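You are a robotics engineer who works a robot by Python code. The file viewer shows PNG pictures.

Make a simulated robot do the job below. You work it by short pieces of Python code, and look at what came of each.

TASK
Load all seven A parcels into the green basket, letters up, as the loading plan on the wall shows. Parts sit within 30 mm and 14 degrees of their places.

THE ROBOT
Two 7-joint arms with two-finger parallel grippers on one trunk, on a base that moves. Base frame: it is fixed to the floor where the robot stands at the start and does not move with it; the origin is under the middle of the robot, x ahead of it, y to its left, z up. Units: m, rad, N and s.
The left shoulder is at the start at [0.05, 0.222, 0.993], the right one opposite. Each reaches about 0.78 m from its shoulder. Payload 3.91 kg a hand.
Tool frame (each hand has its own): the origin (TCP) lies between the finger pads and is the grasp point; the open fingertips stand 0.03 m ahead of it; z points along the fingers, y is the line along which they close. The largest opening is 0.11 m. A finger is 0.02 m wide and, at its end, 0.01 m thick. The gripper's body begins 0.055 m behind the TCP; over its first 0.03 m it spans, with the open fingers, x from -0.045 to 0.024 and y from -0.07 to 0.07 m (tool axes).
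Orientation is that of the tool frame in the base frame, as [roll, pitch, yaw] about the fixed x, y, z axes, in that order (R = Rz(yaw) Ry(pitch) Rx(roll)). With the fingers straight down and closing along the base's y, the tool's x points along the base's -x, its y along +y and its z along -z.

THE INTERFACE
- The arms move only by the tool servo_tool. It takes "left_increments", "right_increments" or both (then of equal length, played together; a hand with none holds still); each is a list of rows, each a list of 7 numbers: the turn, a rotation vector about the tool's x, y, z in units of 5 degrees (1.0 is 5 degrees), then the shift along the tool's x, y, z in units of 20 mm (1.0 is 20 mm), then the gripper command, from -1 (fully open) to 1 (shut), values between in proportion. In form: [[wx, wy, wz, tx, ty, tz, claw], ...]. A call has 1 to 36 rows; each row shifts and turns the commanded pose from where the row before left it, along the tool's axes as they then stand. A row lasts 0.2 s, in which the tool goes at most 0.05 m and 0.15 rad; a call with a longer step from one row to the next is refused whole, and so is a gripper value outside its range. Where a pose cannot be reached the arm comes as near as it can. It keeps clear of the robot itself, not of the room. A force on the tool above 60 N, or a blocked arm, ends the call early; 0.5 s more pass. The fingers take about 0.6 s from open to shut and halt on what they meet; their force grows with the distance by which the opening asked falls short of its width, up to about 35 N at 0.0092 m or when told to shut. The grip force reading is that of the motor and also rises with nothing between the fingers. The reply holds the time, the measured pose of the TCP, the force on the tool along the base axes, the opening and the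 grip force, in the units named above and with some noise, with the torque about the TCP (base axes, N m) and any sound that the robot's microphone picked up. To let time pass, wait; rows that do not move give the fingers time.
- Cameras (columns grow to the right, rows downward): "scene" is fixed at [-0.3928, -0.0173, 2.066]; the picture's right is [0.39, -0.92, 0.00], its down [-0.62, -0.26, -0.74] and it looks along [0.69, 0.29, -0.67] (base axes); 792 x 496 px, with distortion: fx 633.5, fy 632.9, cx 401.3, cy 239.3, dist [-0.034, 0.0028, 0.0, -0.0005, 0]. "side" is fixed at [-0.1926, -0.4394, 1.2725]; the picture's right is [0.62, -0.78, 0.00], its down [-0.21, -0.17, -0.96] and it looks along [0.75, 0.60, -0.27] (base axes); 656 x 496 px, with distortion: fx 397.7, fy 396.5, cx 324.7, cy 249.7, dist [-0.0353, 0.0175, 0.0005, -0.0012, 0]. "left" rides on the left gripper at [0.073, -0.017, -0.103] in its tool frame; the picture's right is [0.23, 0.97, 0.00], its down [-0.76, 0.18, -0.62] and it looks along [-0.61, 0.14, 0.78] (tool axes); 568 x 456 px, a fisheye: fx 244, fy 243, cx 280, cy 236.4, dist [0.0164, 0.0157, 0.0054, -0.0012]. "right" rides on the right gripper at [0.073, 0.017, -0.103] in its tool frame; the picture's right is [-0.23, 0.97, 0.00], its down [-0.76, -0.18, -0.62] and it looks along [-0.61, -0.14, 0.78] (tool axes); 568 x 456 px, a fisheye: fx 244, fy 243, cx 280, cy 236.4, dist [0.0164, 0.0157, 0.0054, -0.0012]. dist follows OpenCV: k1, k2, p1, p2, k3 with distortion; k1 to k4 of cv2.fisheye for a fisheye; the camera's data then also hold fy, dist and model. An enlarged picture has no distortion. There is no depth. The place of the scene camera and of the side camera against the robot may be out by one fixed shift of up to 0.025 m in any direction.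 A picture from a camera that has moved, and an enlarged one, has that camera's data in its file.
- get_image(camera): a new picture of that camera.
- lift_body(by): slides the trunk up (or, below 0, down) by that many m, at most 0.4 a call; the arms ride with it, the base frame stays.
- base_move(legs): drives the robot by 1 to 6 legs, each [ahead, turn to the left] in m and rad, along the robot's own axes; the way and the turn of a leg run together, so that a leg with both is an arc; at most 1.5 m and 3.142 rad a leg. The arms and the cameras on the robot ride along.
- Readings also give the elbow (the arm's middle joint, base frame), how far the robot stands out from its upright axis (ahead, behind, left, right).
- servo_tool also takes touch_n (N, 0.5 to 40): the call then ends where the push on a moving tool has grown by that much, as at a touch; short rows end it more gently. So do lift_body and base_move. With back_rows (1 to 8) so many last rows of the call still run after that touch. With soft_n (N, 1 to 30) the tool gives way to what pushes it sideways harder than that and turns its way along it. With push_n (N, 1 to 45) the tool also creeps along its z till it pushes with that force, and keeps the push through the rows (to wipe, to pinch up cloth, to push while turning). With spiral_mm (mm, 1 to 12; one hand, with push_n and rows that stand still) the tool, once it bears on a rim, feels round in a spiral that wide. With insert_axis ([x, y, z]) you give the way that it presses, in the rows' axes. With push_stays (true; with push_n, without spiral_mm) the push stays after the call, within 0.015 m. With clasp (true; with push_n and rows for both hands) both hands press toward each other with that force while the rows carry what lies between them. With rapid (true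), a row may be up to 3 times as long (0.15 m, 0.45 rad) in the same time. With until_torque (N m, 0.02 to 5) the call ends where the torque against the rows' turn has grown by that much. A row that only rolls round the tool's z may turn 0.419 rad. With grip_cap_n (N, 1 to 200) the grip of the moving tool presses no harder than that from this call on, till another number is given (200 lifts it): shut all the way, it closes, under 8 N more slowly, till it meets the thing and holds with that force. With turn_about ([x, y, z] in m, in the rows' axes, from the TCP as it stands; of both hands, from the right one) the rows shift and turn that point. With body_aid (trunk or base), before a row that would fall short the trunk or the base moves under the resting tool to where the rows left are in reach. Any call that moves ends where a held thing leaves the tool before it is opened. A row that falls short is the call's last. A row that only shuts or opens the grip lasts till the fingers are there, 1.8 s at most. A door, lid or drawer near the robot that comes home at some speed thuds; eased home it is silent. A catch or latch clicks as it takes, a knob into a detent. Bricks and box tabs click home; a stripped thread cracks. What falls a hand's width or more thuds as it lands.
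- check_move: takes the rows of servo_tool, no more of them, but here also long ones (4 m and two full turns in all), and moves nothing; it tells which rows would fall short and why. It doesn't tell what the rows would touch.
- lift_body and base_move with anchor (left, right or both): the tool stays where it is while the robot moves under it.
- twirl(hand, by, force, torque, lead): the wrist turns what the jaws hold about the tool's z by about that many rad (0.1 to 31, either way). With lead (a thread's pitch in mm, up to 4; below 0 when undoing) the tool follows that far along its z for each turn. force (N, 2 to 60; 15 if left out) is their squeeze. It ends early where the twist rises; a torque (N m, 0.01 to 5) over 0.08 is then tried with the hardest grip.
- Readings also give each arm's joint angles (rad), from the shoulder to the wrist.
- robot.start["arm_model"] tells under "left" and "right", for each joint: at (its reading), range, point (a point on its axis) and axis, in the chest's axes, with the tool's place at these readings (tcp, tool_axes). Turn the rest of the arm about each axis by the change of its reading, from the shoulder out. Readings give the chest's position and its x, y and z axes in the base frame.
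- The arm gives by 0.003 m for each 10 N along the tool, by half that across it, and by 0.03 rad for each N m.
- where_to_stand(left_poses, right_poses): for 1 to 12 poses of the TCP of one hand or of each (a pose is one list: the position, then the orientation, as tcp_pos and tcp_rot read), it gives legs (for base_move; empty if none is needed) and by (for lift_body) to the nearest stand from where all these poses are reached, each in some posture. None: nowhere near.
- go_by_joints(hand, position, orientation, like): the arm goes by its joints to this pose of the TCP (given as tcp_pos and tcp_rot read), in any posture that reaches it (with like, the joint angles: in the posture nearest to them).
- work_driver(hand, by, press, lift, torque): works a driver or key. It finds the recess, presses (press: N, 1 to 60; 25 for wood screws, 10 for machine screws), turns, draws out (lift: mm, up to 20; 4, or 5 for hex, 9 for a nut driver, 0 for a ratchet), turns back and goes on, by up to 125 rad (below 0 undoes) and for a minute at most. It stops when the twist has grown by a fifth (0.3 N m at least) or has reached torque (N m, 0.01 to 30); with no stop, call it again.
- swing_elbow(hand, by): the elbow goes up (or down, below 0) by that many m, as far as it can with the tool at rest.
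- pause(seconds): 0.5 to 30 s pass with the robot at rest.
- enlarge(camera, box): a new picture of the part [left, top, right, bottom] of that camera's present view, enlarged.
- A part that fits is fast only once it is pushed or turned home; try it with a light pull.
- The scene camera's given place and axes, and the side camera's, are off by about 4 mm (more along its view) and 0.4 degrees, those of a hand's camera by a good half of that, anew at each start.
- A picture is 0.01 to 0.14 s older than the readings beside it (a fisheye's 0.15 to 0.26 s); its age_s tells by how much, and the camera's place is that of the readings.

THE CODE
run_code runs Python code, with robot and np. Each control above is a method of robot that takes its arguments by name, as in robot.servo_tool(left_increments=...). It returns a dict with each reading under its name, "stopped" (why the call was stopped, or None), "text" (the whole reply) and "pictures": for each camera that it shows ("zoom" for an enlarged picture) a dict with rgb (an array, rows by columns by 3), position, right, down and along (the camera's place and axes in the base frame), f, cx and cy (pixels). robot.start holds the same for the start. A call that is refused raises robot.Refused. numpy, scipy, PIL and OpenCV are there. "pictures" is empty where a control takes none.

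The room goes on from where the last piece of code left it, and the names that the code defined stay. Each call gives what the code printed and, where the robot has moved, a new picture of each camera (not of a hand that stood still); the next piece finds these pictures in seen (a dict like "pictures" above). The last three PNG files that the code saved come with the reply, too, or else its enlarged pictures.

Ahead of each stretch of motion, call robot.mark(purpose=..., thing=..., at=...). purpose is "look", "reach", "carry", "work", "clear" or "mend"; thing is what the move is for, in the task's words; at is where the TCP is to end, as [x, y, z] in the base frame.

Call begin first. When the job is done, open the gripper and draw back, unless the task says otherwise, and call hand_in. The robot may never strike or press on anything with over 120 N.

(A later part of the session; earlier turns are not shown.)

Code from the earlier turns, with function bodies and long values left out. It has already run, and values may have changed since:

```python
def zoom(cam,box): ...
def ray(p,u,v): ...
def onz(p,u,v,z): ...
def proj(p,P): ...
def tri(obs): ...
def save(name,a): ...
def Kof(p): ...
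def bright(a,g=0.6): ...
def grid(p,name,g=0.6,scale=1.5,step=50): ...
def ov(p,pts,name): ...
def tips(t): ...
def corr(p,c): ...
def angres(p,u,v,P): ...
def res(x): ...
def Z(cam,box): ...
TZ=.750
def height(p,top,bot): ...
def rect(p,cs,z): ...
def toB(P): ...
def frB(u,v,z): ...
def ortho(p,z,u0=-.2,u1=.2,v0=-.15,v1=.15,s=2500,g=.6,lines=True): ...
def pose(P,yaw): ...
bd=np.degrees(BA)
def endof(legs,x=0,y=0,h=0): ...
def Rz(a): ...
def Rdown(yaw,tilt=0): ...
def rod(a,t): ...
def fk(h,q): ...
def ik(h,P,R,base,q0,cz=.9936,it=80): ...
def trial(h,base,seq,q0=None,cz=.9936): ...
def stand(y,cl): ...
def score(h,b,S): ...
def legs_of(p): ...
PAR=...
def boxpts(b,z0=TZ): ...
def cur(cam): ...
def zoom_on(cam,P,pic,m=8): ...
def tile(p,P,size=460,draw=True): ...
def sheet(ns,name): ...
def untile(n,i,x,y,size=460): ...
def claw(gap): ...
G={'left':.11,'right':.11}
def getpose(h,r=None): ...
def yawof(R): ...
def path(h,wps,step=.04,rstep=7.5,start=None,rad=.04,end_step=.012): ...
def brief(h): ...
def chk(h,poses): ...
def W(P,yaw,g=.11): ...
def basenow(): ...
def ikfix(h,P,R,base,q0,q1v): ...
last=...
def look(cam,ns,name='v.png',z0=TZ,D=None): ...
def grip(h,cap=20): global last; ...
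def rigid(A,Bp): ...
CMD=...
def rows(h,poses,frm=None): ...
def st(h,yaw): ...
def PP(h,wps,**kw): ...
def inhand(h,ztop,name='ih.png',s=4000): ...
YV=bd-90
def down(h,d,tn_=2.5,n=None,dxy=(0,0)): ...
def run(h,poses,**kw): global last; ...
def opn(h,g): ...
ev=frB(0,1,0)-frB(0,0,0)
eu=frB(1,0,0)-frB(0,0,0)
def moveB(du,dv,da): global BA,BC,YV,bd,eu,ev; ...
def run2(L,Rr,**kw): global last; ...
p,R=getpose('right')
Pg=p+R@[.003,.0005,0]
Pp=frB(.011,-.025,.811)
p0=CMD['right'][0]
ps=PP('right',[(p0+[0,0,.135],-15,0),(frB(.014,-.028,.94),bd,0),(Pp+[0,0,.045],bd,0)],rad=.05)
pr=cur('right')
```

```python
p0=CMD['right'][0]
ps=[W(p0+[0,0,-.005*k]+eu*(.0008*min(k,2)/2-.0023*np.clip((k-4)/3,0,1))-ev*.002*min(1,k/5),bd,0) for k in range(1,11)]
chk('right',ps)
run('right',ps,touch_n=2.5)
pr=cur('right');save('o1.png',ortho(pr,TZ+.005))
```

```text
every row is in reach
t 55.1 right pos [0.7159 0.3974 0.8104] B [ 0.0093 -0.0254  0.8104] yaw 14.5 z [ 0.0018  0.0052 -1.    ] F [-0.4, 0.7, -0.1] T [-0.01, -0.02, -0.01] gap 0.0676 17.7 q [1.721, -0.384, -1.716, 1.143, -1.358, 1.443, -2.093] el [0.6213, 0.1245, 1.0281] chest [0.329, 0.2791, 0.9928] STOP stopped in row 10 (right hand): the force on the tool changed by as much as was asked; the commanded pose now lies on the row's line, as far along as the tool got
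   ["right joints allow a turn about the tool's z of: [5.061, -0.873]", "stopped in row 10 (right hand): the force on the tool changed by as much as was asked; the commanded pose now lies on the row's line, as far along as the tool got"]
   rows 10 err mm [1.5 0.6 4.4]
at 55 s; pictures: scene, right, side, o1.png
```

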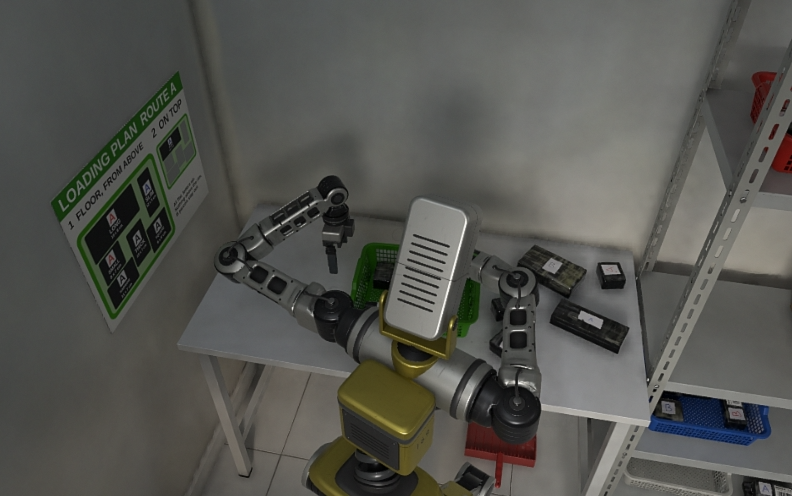

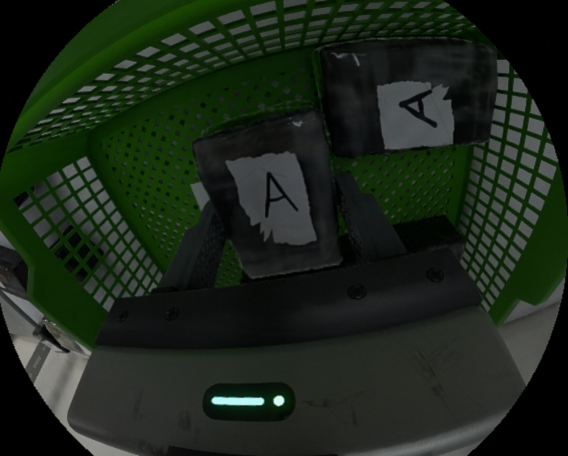

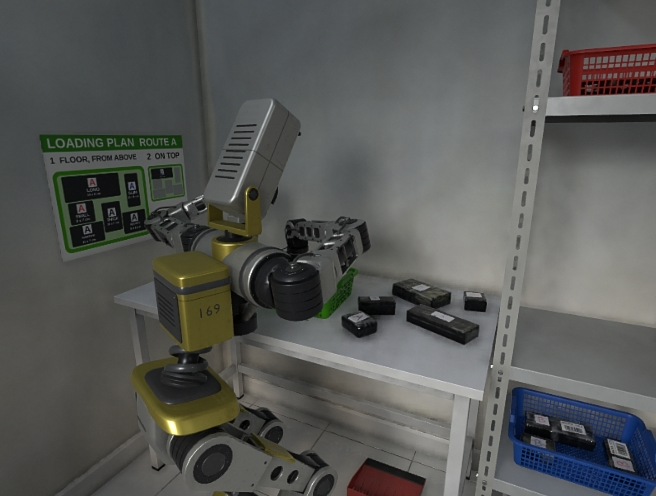

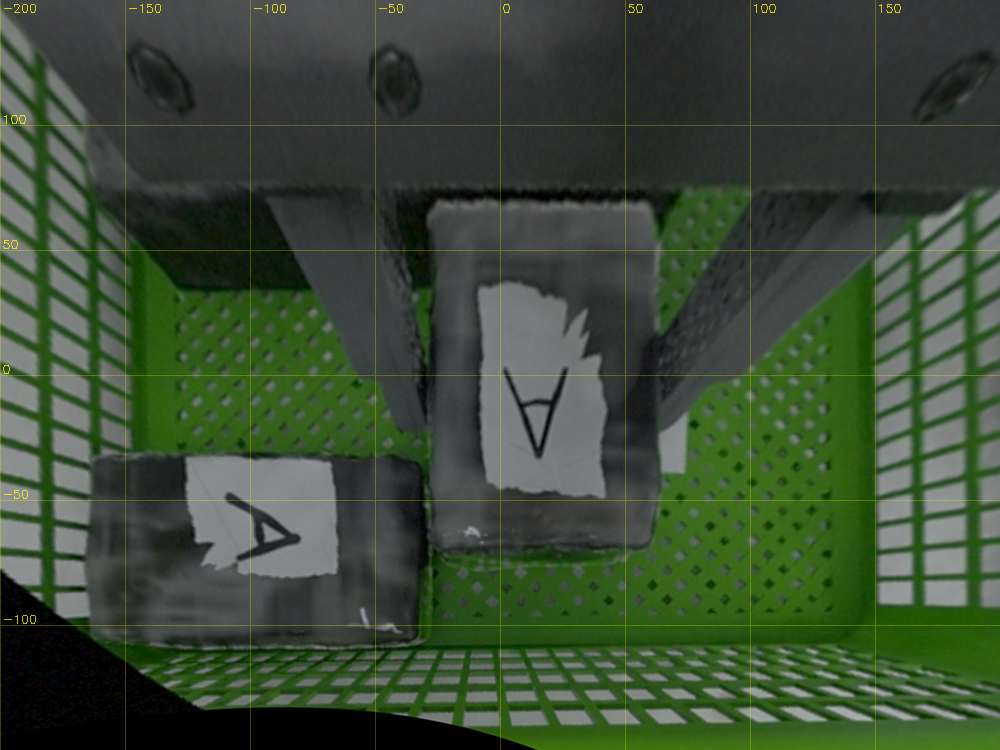

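```python
p0=CMD['right'][0]
robot.mark(purpose='clear',thing='THICK A parcel',at=list(map(float,p0+[0,0,.1])))
opn('right',.080)
Pg=np.array([.6665,.1305,.799])
ps=PP('right',[(p0+[0,0,.06],bd,.08),(p0+[0,-.01,.115],bd-3,.08),(Pg+[0,0,.125],-104,.10),(Pg+[0,0,.045],-110,.10)],rad=.05)
t=robot.check_move(right_increments=rows('right',ps))['text'];print(t)
if last['right_finger_gap']>.075 and 'every' in t:
    robot.mark(purpose='reach',thing='SQUARE A parcel',at=list(map(float,Pg)))
    run('right',ps);inhand('right',TZ+.040)
    save('o1.png',ortho(cur('left'),TZ+.040))
```

```text
t 55.7 right pos [0.716  0.3974 0.8104] B [ 0.0093 -0.0253  0.8104] yaw 14.5 z [ 0.0018  0.0052 -1.    ] F [-0.1, -0.4, -0.2] T [-0.01, -0.02, -0.01] gap 0.0796 0.0 q [1.721, -0.386, -1.716, 1.141, -1.358, 1.443, -2.093] el [0.6213, 0.1245, 1.0281] chest [0.329, 0.2791, 0.9929] STOP None
   ["right joints allow a turn about the tool's z of: [5.061, -0.873]"]
   rows 1 err mm [1.6 0.6 0. ]
every row is in reach
t 60.5 right pos [0.6679 0.1307 0.8437] B [ 0.2555 -0.1386  0.8437] yaw -110.1 z [-0.0009 -0.0007 -1.    ] F [-0.4, -0.6, 0.2] T [0.03, -0.03, -0.02] gap 0.0994 0.0 q [2.007, 0.508, -1.909, 2.025, -1.271, 1.309, -0.01] el [0.5541, -0.1273, 1.1018] chest [0.3304, 0.2783, 0.9936] STOP None
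   ["right joints allow a turn about the tool's z of: [3.491, -2.967]"]
   rows 22 err mm [ 1.4  0.2 -0.3]
at 61 s; pictures: scene, right, side, ih.png, o1.png
```

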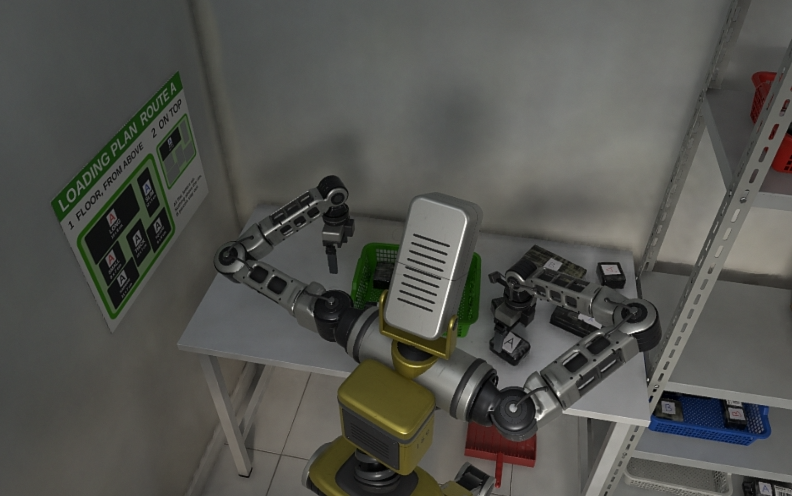

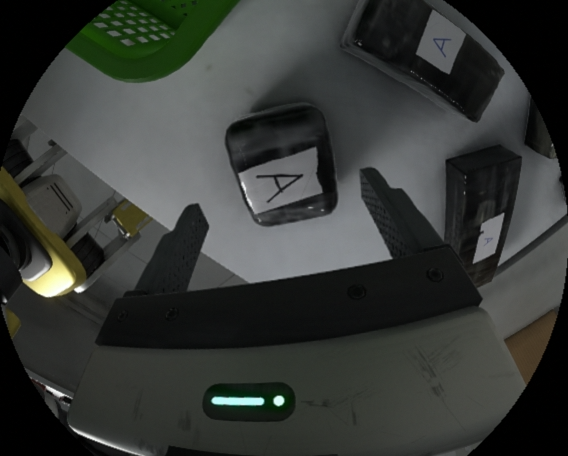

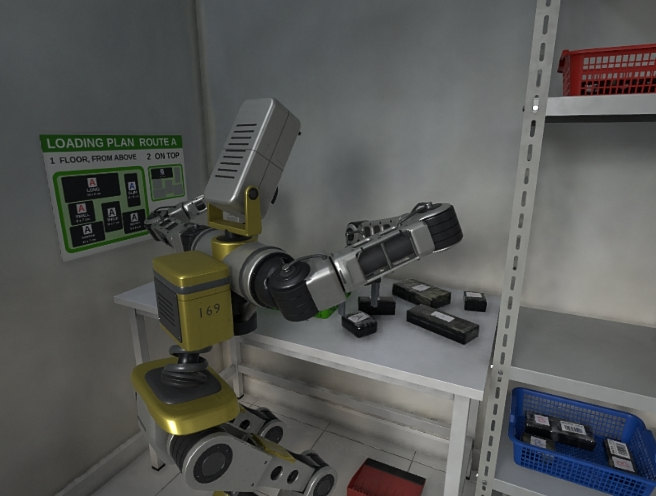

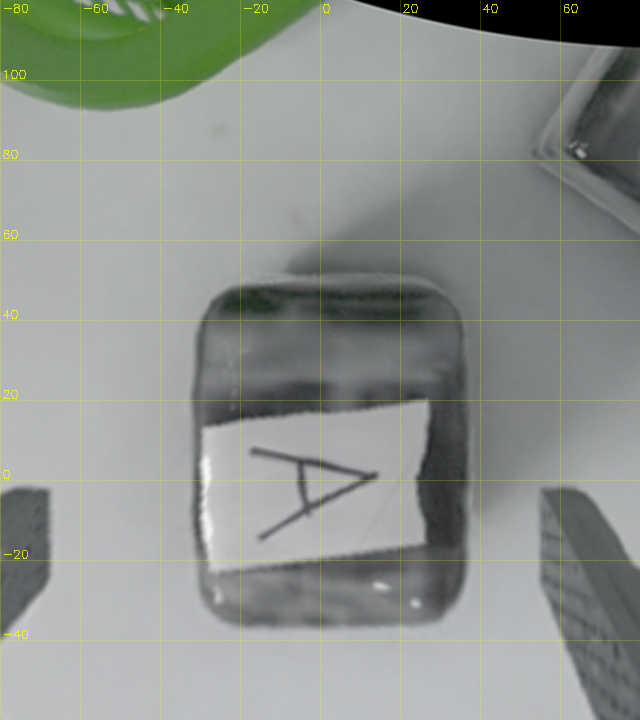

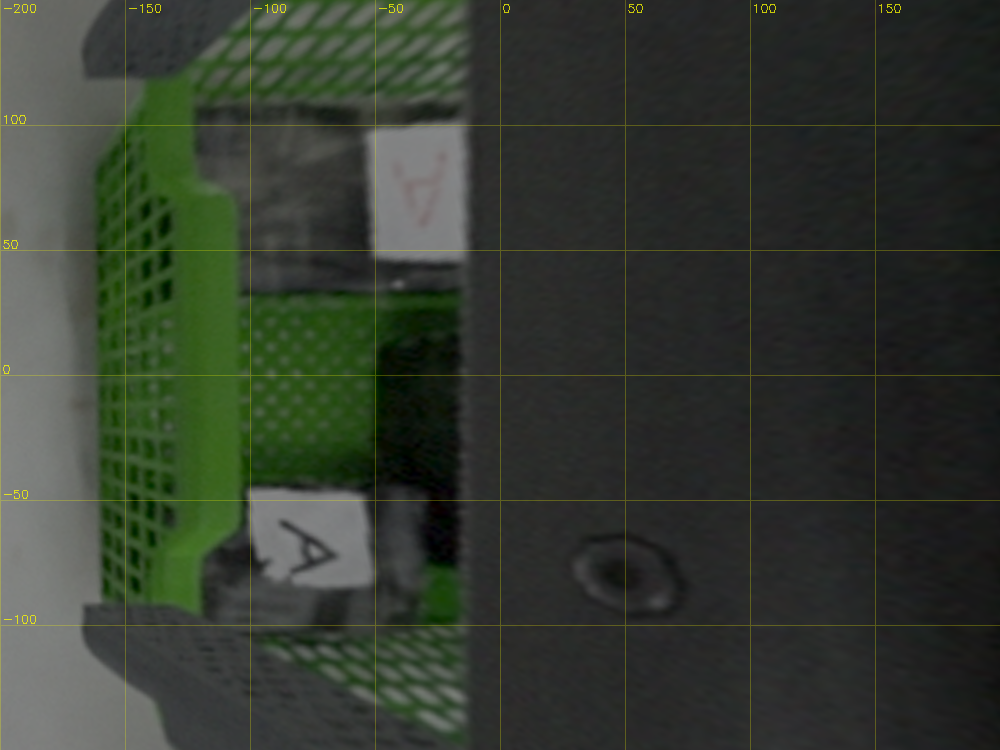

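```python
p,R=getpose('right');Pg=p+R@[.004,.002,0]-[.001,0,0];Pg[2]=.798
robot.mark(purpose='reach',thing='SQUARE A parcel',at=list(map(float,Pg)))
run('right',PP('right',[(Pg,-110,.10)]))
if last['stopped'] is None and np.linalg.norm(last['right_force'])<4: grip('right')
inhand('right',TZ+.040)
p,R=getpose('right');PAR['square'][:3]=[p[0],p[1],yawof(R)];PAR['square'][3:]=[.094,.077,.046]
look('scene',['square'],'v1.png');look('side',['square'],'v2.png')
```

```text
t 61.6 right pos [0.6709 0.134  0.7964] B [ 0.2531 -0.1349  0.7964] yaw -110.1 z [-0.0002  0.0011 -1.    ] F [0.3, 0.2, 0.9] T [-0.02, -0.01, 0.0] gap 0.0994 0.0 q [1.934, 0.469, -1.988, 2.014, -1.368, 1.216, 0.017] el [0.5659, -0.117, 1.0829] chest [0.3302, 0.2802, 0.9935] STOP None
   ["right joints allow a turn about the tool's z of: [3.316, -2.967]"]
   rows 3 err mm [ 0.7  0.2 -1.6]
t 63.0 right pos [0.6708 0.134  0.7962] B [ 0.253  -0.135   0.7962] yaw -110.1 z [ 0.0018  0.0004 -1.    ] F [-0.1, -0.5, -0.4] T [-0.01, 0.04, -0.01] gap 0.0762 17.0 q [1.934, 0.469, -1.988, 2.016, -1.37, 1.216, 0.019] el [0.5659, -0.117, 1.0829] chest [0.3302, 0.2802, 0.9935] STOP None
   ["right joints allow a turn about the tool's z of: [3.316, -2.967]"]
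at 63 s; pictures: scene, right, side, ih.png, v1.png, v2.png
```

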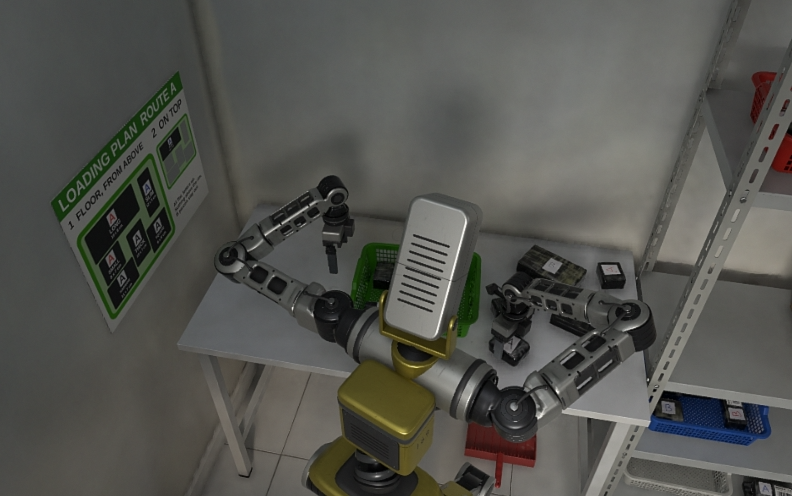

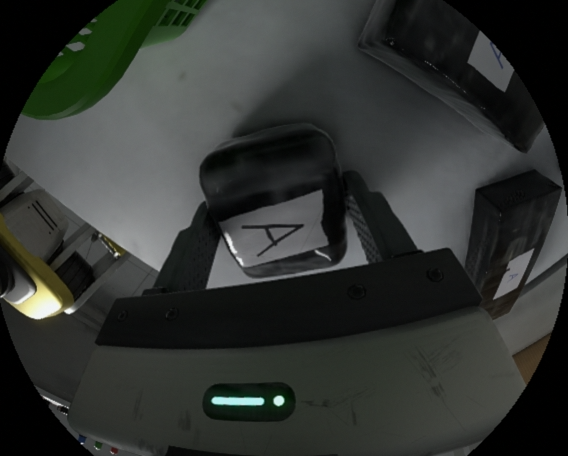

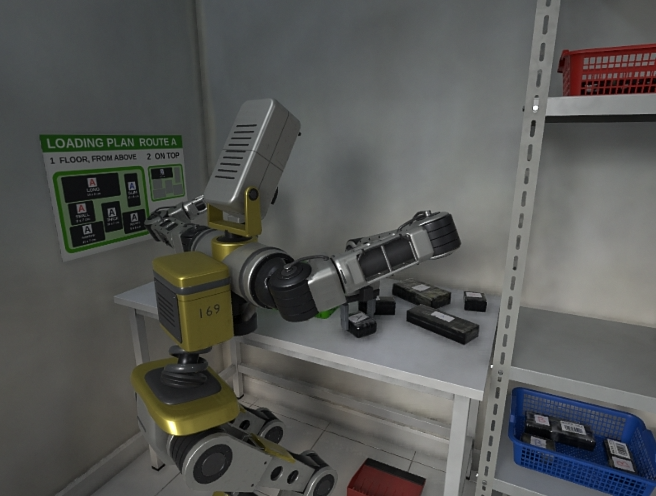

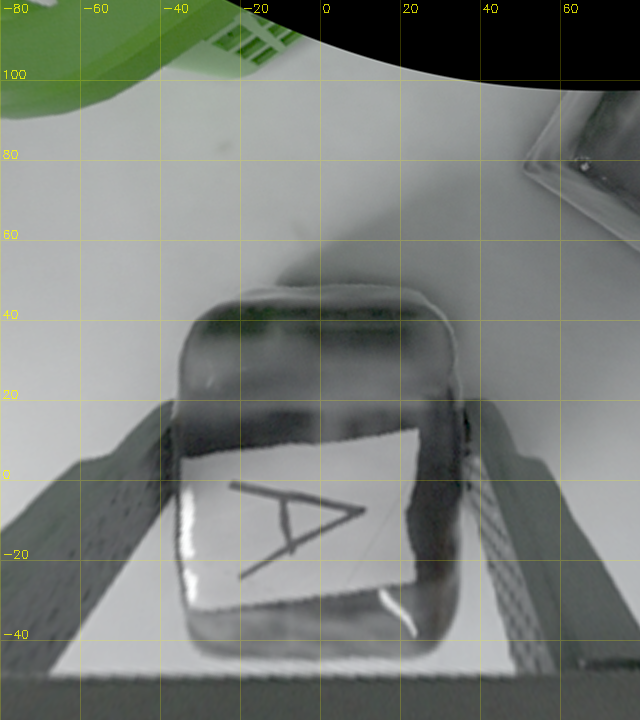

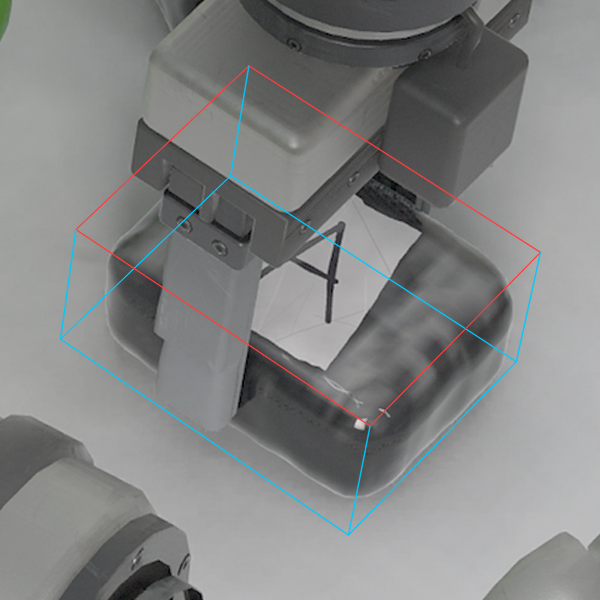

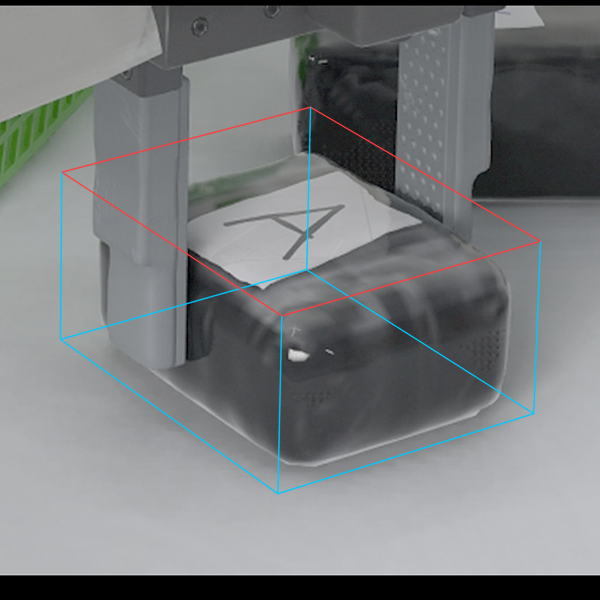

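```python
Pp=frB(.0935,-.058,.802);p0=CMD['right'][0]
ps=PP('right',[(p0+[0,0,.135],-107,0),(frB(.094,-.054,.935),YV,0),(Pp+[0,0,.06]+eu*.004,YV,0)],rad=.045)
t=robot.check_move(right_increments=rows('right',ps+[W(Pp,YV,0)]))['text'];print(t)
if 'every' in t:
    robot.mark(purpose='carry',thing='SQUARE A parcel',at=list(map(float,Pp)))
    run('right',ps)
    pr=cur('right');save('o1.png',ortho(pr,TZ+.005));save('o2.png',ortho(pr,TZ+.055));save('o3.png',ortho(pr,.842))
```

```text
every row is in reach
t 65.6 right pos [0.708  0.3049 0.8609] B [ 0.0969 -0.0562  0.8609] yaw -75.6 z [-0.0025 -0.0048 -1.    ] F [0.2, 0.9, -1.4] T [0.02, 0.04, 0.0] gap 0.0761 20.2 q [1.937, -0.073, -1.766, 1.499, -1.182, 1.393, -0.522] el [0.612, 0.0371, 1.098] chest [0.3303, 0.2802, 0.9938] STOP None
   ["right joints allow a turn about the tool's z of: [3.84, -2.443]"]
   rows 11 err mm [ 1.6  1.  -1.1]
at 66 s; pictures: scene, right, side, o1.png, o2.png, o3.png
```

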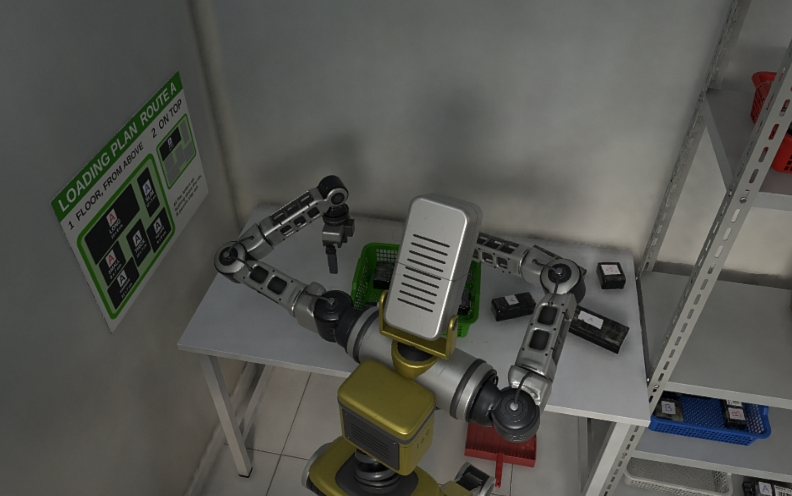

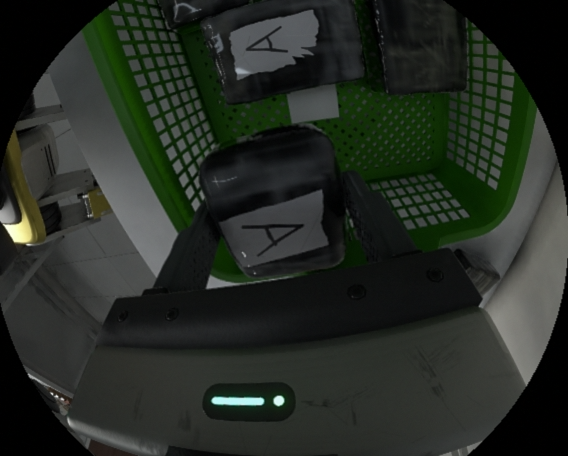

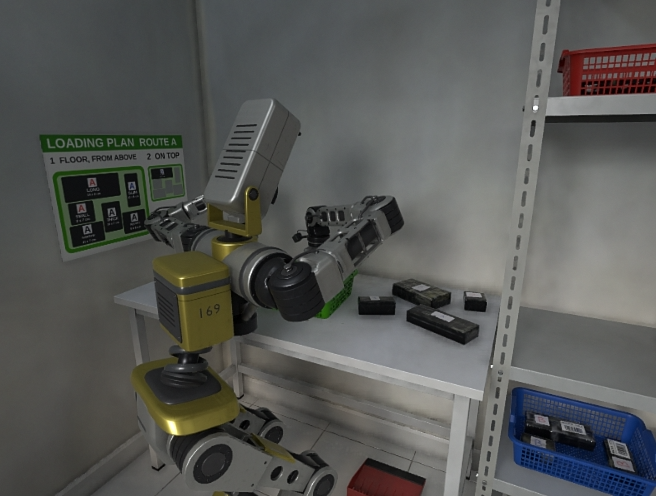

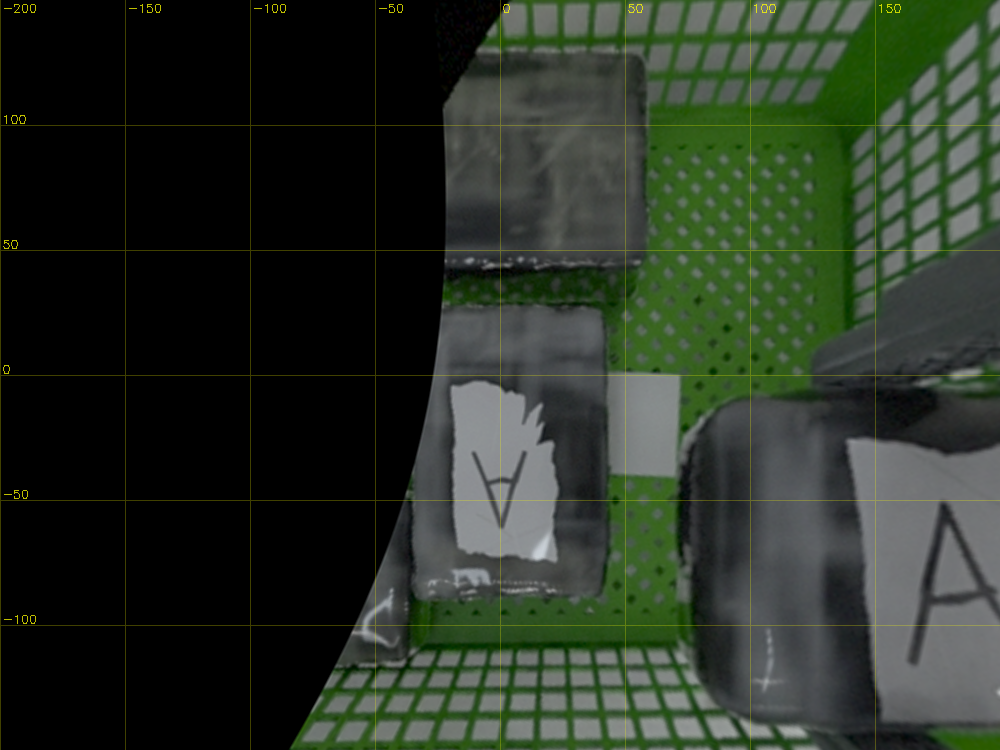

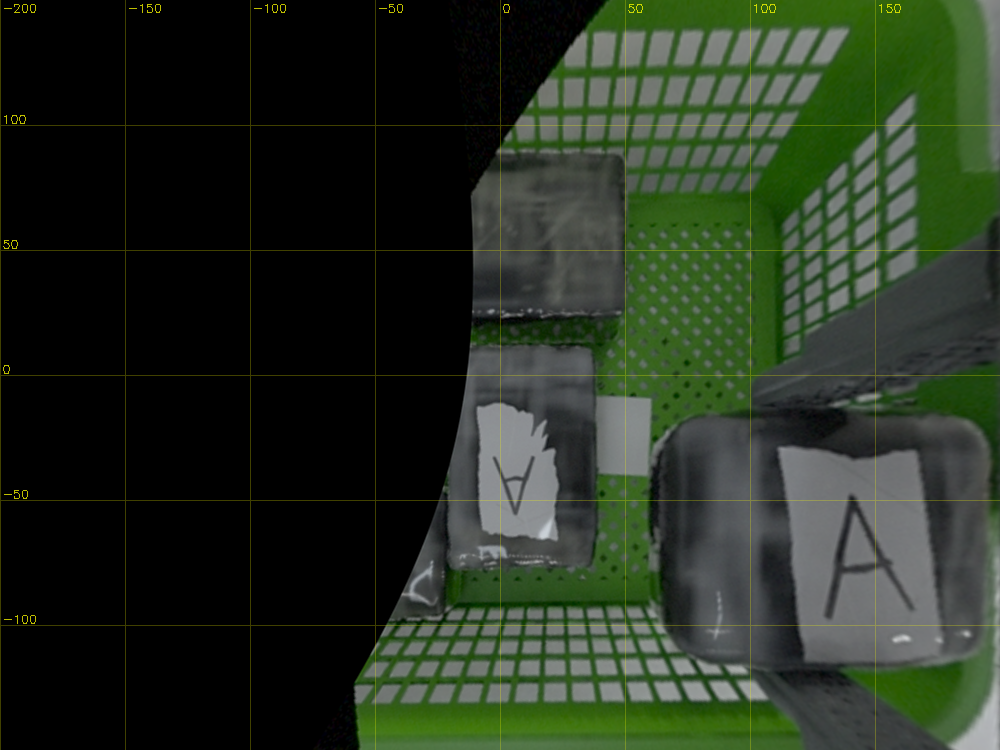

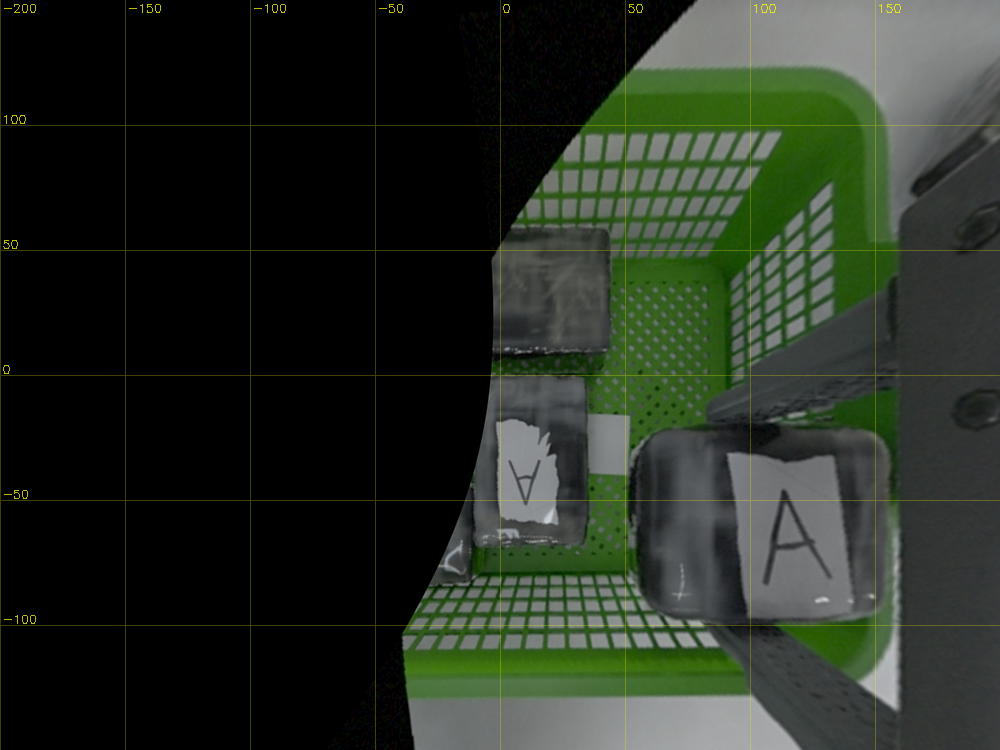

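```python
p0=CMD['right'][0];Pe=frB(.0925,-.059,.7975)
ps=[W([*(p0+(Pe-p0)*min(1,k/9))[:2],p0[2]+(Pe[2]-p0[2])*k/13],YV,0) for k in range(1,14)]
run('right',ps,touch_n=2.5)
pr=cur('right');save('o1.png',ortho(pr,TZ+.005));inhand('right',getpose('right')[0][2]-.006)
```

```text
t 68.8 right pos [0.7063 0.3096 0.7995] B [ 0.0919 -0.0567  0.7995] yaw -75.7 z [ 0.0002 -0.0031 -1.    ] F [0.3, 0.3, 0.1] T [0.05, -0.03, 0.0] gap 0.0761 20.5 q [1.838, -0.108, -1.854, 1.517, -1.276, 1.29, -0.48] el [0.6237, 0.0438, 1.0684] chest [0.3302, 0.2802, 0.9938] STOP stopped in row 13 (right hand): the force on the tool changed by as much as was asked; the commanded pose now lies on the row's line, as far along as the tool got
   ["right joints allow a turn about the tool's z of: [3.665, -2.443]", "stopped in row 13 (right hand): the force on the tool changed by as much as was asked; the commanded pose now lies on the row's line, as far along as the tool got"]
   rows 13 err mm [2.1 1.1 2. ]
at 69 s; pictures: scene, right, side, o1.png, ih.png
```

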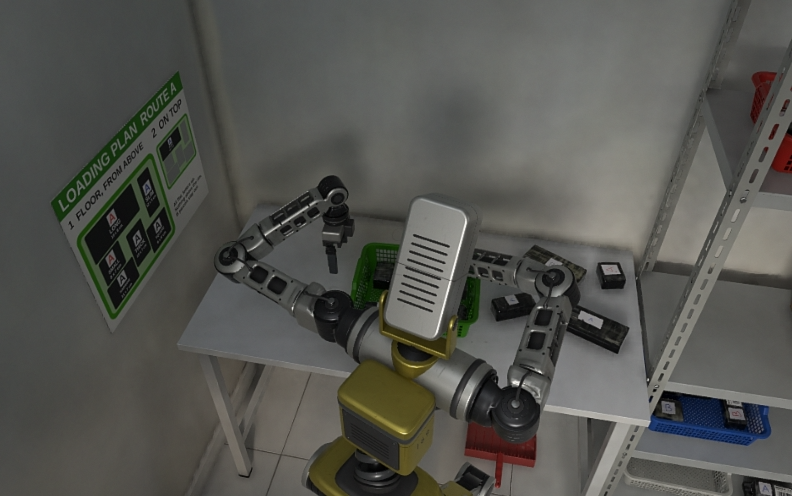

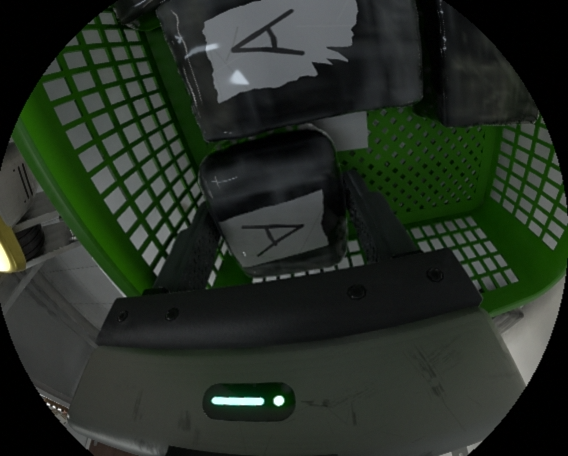

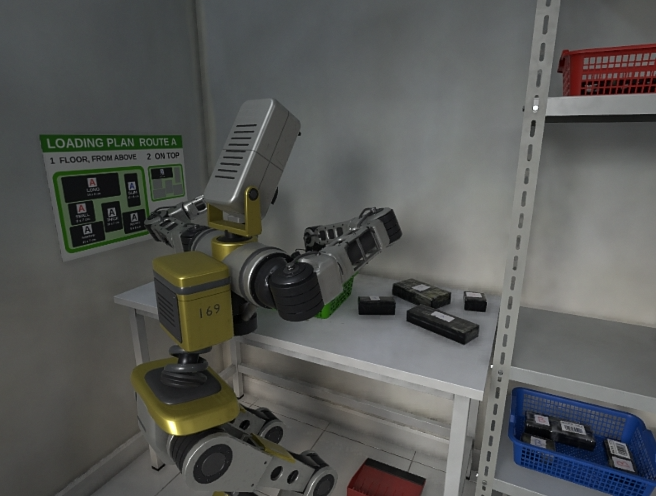

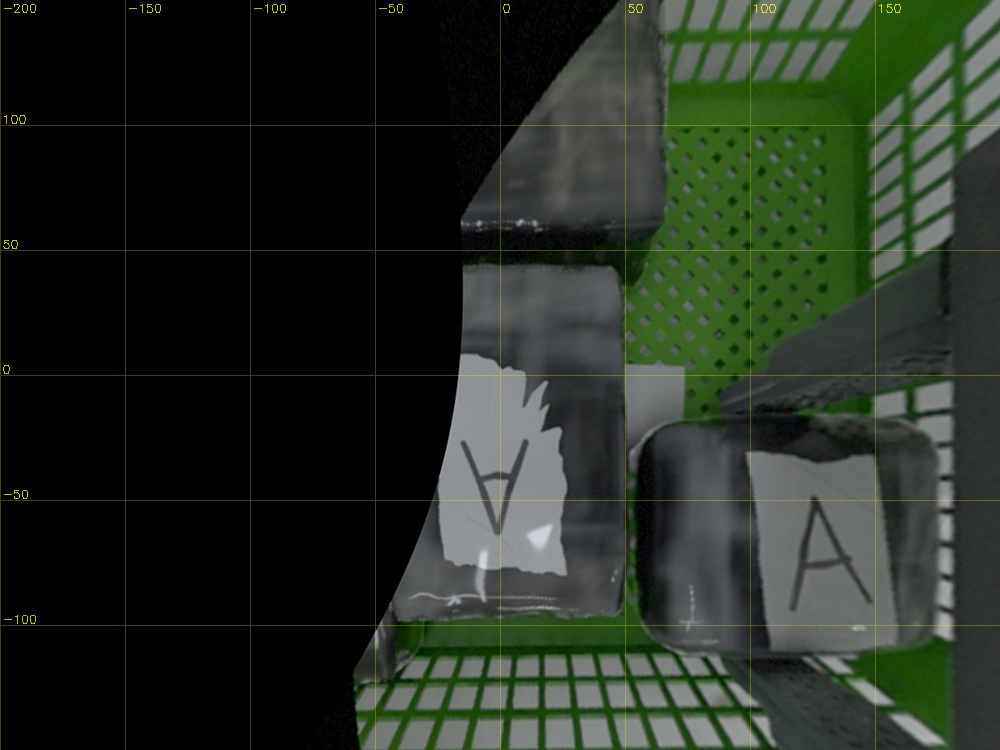

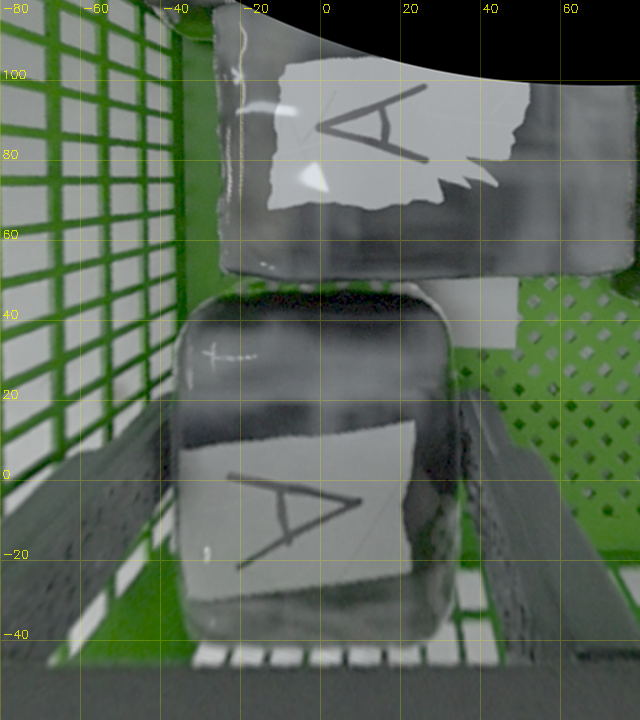

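```python
def ease_open(h,w,extra=.006):
    return run(h,[(*CMD[h],g) for g in (w-.004,w+.001,w+extra)])
p0=CMD['right'][0]
robot.mark(purpose='clear',thing='SQUARE A parcel',at=list(map(float,p0+[0,0,.1])))
ease_open('right',.0765)
Pg=np.array([.8112,.1605,.807])
ps=PP('right',[(p0+[0,0,.06],YV,G['right']),(p0+[0,0,.125],YV,G['right']),(Pg+[0,0,.118],-54,.085),(Pg+[0,0,.04],-52.4,.085)],rad=.04,end_step=.006)
Pp=frB(.103,.046,.811)
t=robot.check_move(right_increments=rows('right',ps+[W(Pg,-52.4),W(Pg+[0,0,.13],-50),W(Pp+[0,0,.125],bd),W(Pp,bd)]))['text'];print(t)
if last['right_finger_gap']>.080 and 'every' in t:
    robot.mark(purpose='reach',thing='SLIM A parcel',at=list(map(float,Pg)))
    run('right',ps);inhand('right',TZ+.044)
    save('o1.png',ortho(cur('left'),TZ+.040))
```

```text
t 70.0 right pos [0.7064 0.3095 0.7999] B [ 0.092  -0.0566  0.7999] yaw -75.7 z [-0.0003 -0.0011 -1.    ] F [0.3, -0.6, -0.1] T [0.0, 0.02, 0.0] gap 0.0812 0.0 q [1.838, -0.106, -1.852, 1.517, -1.276, 1.29, -0.48] el [0.6237, 0.0438, 1.0684] chest [0.3302, 0.2802, 0.9938] STOP None
   ["right joints allow a turn about the tool's z of: [3.665, -2.443]"]
   rows 3 err mm [2.2 1.  0.4]
every row is in reach
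t 72.8 right pos [0.8128 0.1621 0.8473] B [0.2614 0.0095 0.8473] yaw -52.5 z [-0.0063  0.004  -1.    ] F [-0.3, -0.6, 0.5] T [-0.03, -0.03, -0.01] gap 0.084 0.1 q [1.799, 0.19, -1.772, 1.281, -1.304, 1.491, -1.37] el [0.6108, -0.0409, 1.0565] chest [0.3302, 0.2801, 0.993] STOP None
   ["right joints allow a turn about the tool's z of: [4.712, -1.571]"]
   rows 12 err mm [1.6 1.6 0.3]
at 73 s; pictures: scene, right, side, ih.png, o1.png
```

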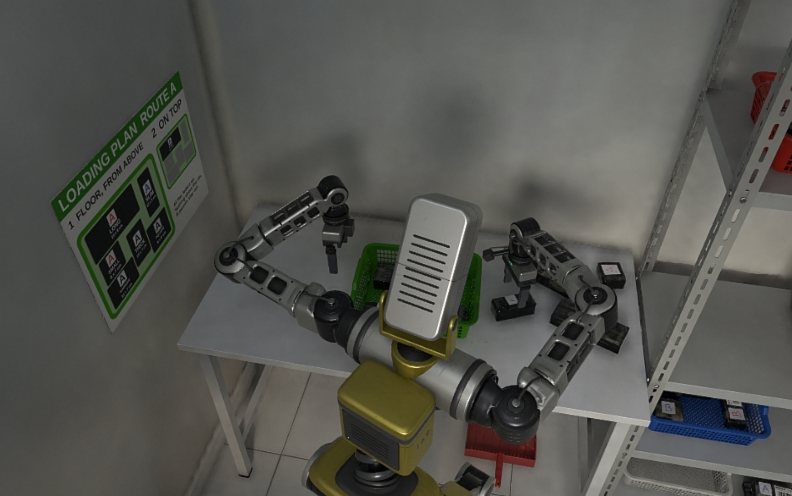

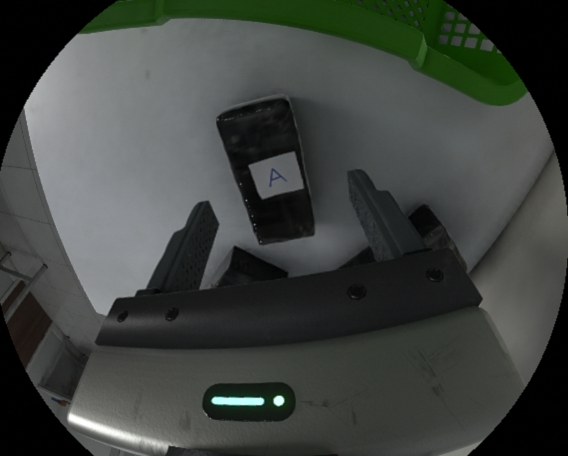

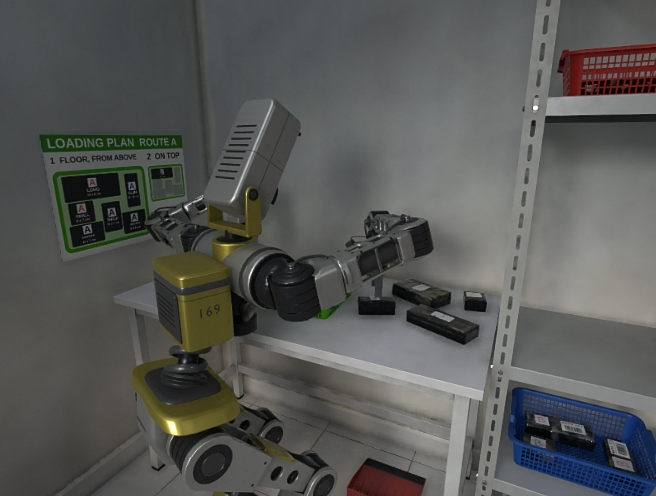

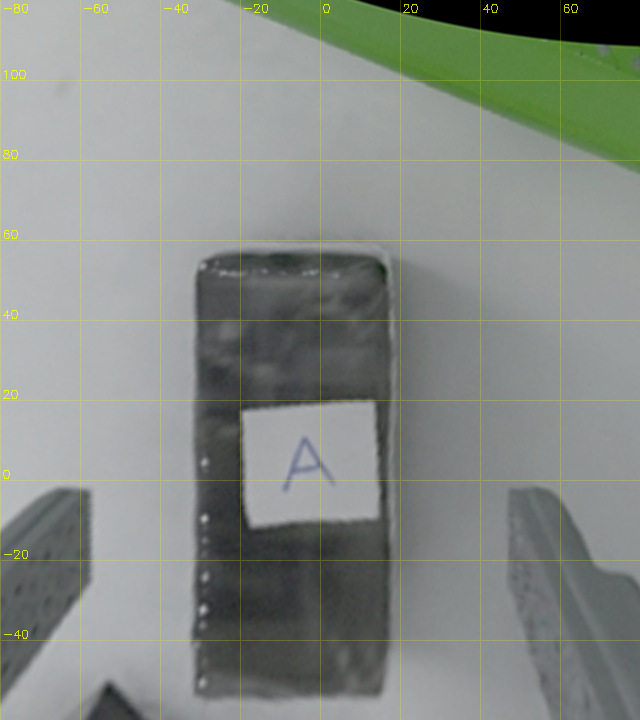

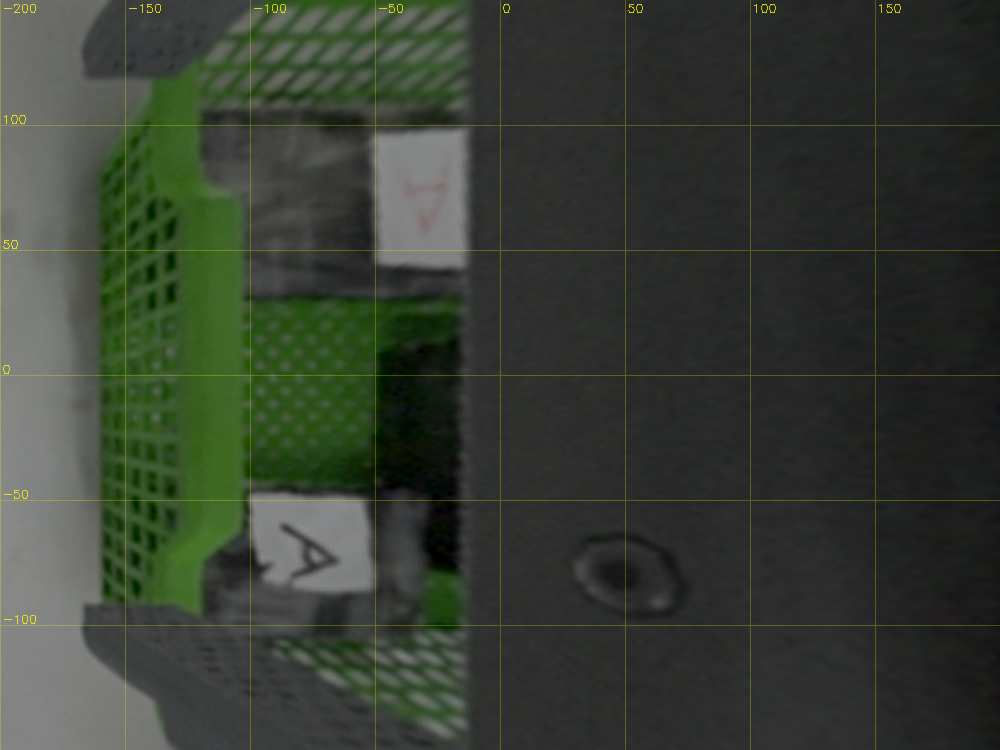

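```python
CMD['right']=(CMD['right'][0]+[.0015,.0008,0],CMD['right'][1])
p,R=getpose('right');Pg=p+R@[.001,-.0065,.05];Pg[2]=.807
robot.mark(purpose='reach',thing='SLIM A parcel',at=list(map(float,Pg)))
run('right',PP('right',[(Pg+[0,0,.02],-52.8,.085),(Pg,-52.8,.085)]))
if last['stopped'] is None and np.linalg.norm(last['right_force'])<4: grip('right')
inhand('right',TZ+.043)
ps_=Z('scene',[345,235,490,342]);save('o2.png',ortho(ps_,.842,s=3000))
```

```text
t 73.9 right pos [0.8074 0.1587 0.807 ] B [0.2633 0.0034 0.807 ] yaw -52.9 z [-0.0057  0.0032 -1.    ] F [-0.8, -0.2, -0.9] T [0.0, 0.01, -0.01] gap 0.084 0.1 q [1.738, 0.209, -1.806, 1.333, -1.356, 1.419, -1.333] el [0.6123, -0.0477, 1.0379] chest [0.3302, 0.2802, 0.993] STOP None
   ["right joints allow a turn about the tool's z of: [4.538, -1.571]"]
   rows 3 err mm [ 0.7 -0.4  0. ]
t 75.4 right pos [0.8073 0.1585 0.8068] B [0.2635 0.0033 0.8068] yaw -52.9 z [-0.0057  0.0032 -1.    ] F [0.8, 0.6, 0.3] T [-0.04, -0.01, 0.02] gap 0.0528 12.9 q [1.738, 0.211, -1.806, 1.333, -1.358, 1.419, -1.333] el [0.6134, -0.0543, 1.0397] chest [0.3302, 0.2802, 0.993] STOP None
   ["right joints allow a turn about the tool's z of: [4.538, -1.571]"]
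at 75 s; pictures: scene, right, side, ih.png, o2.png
```

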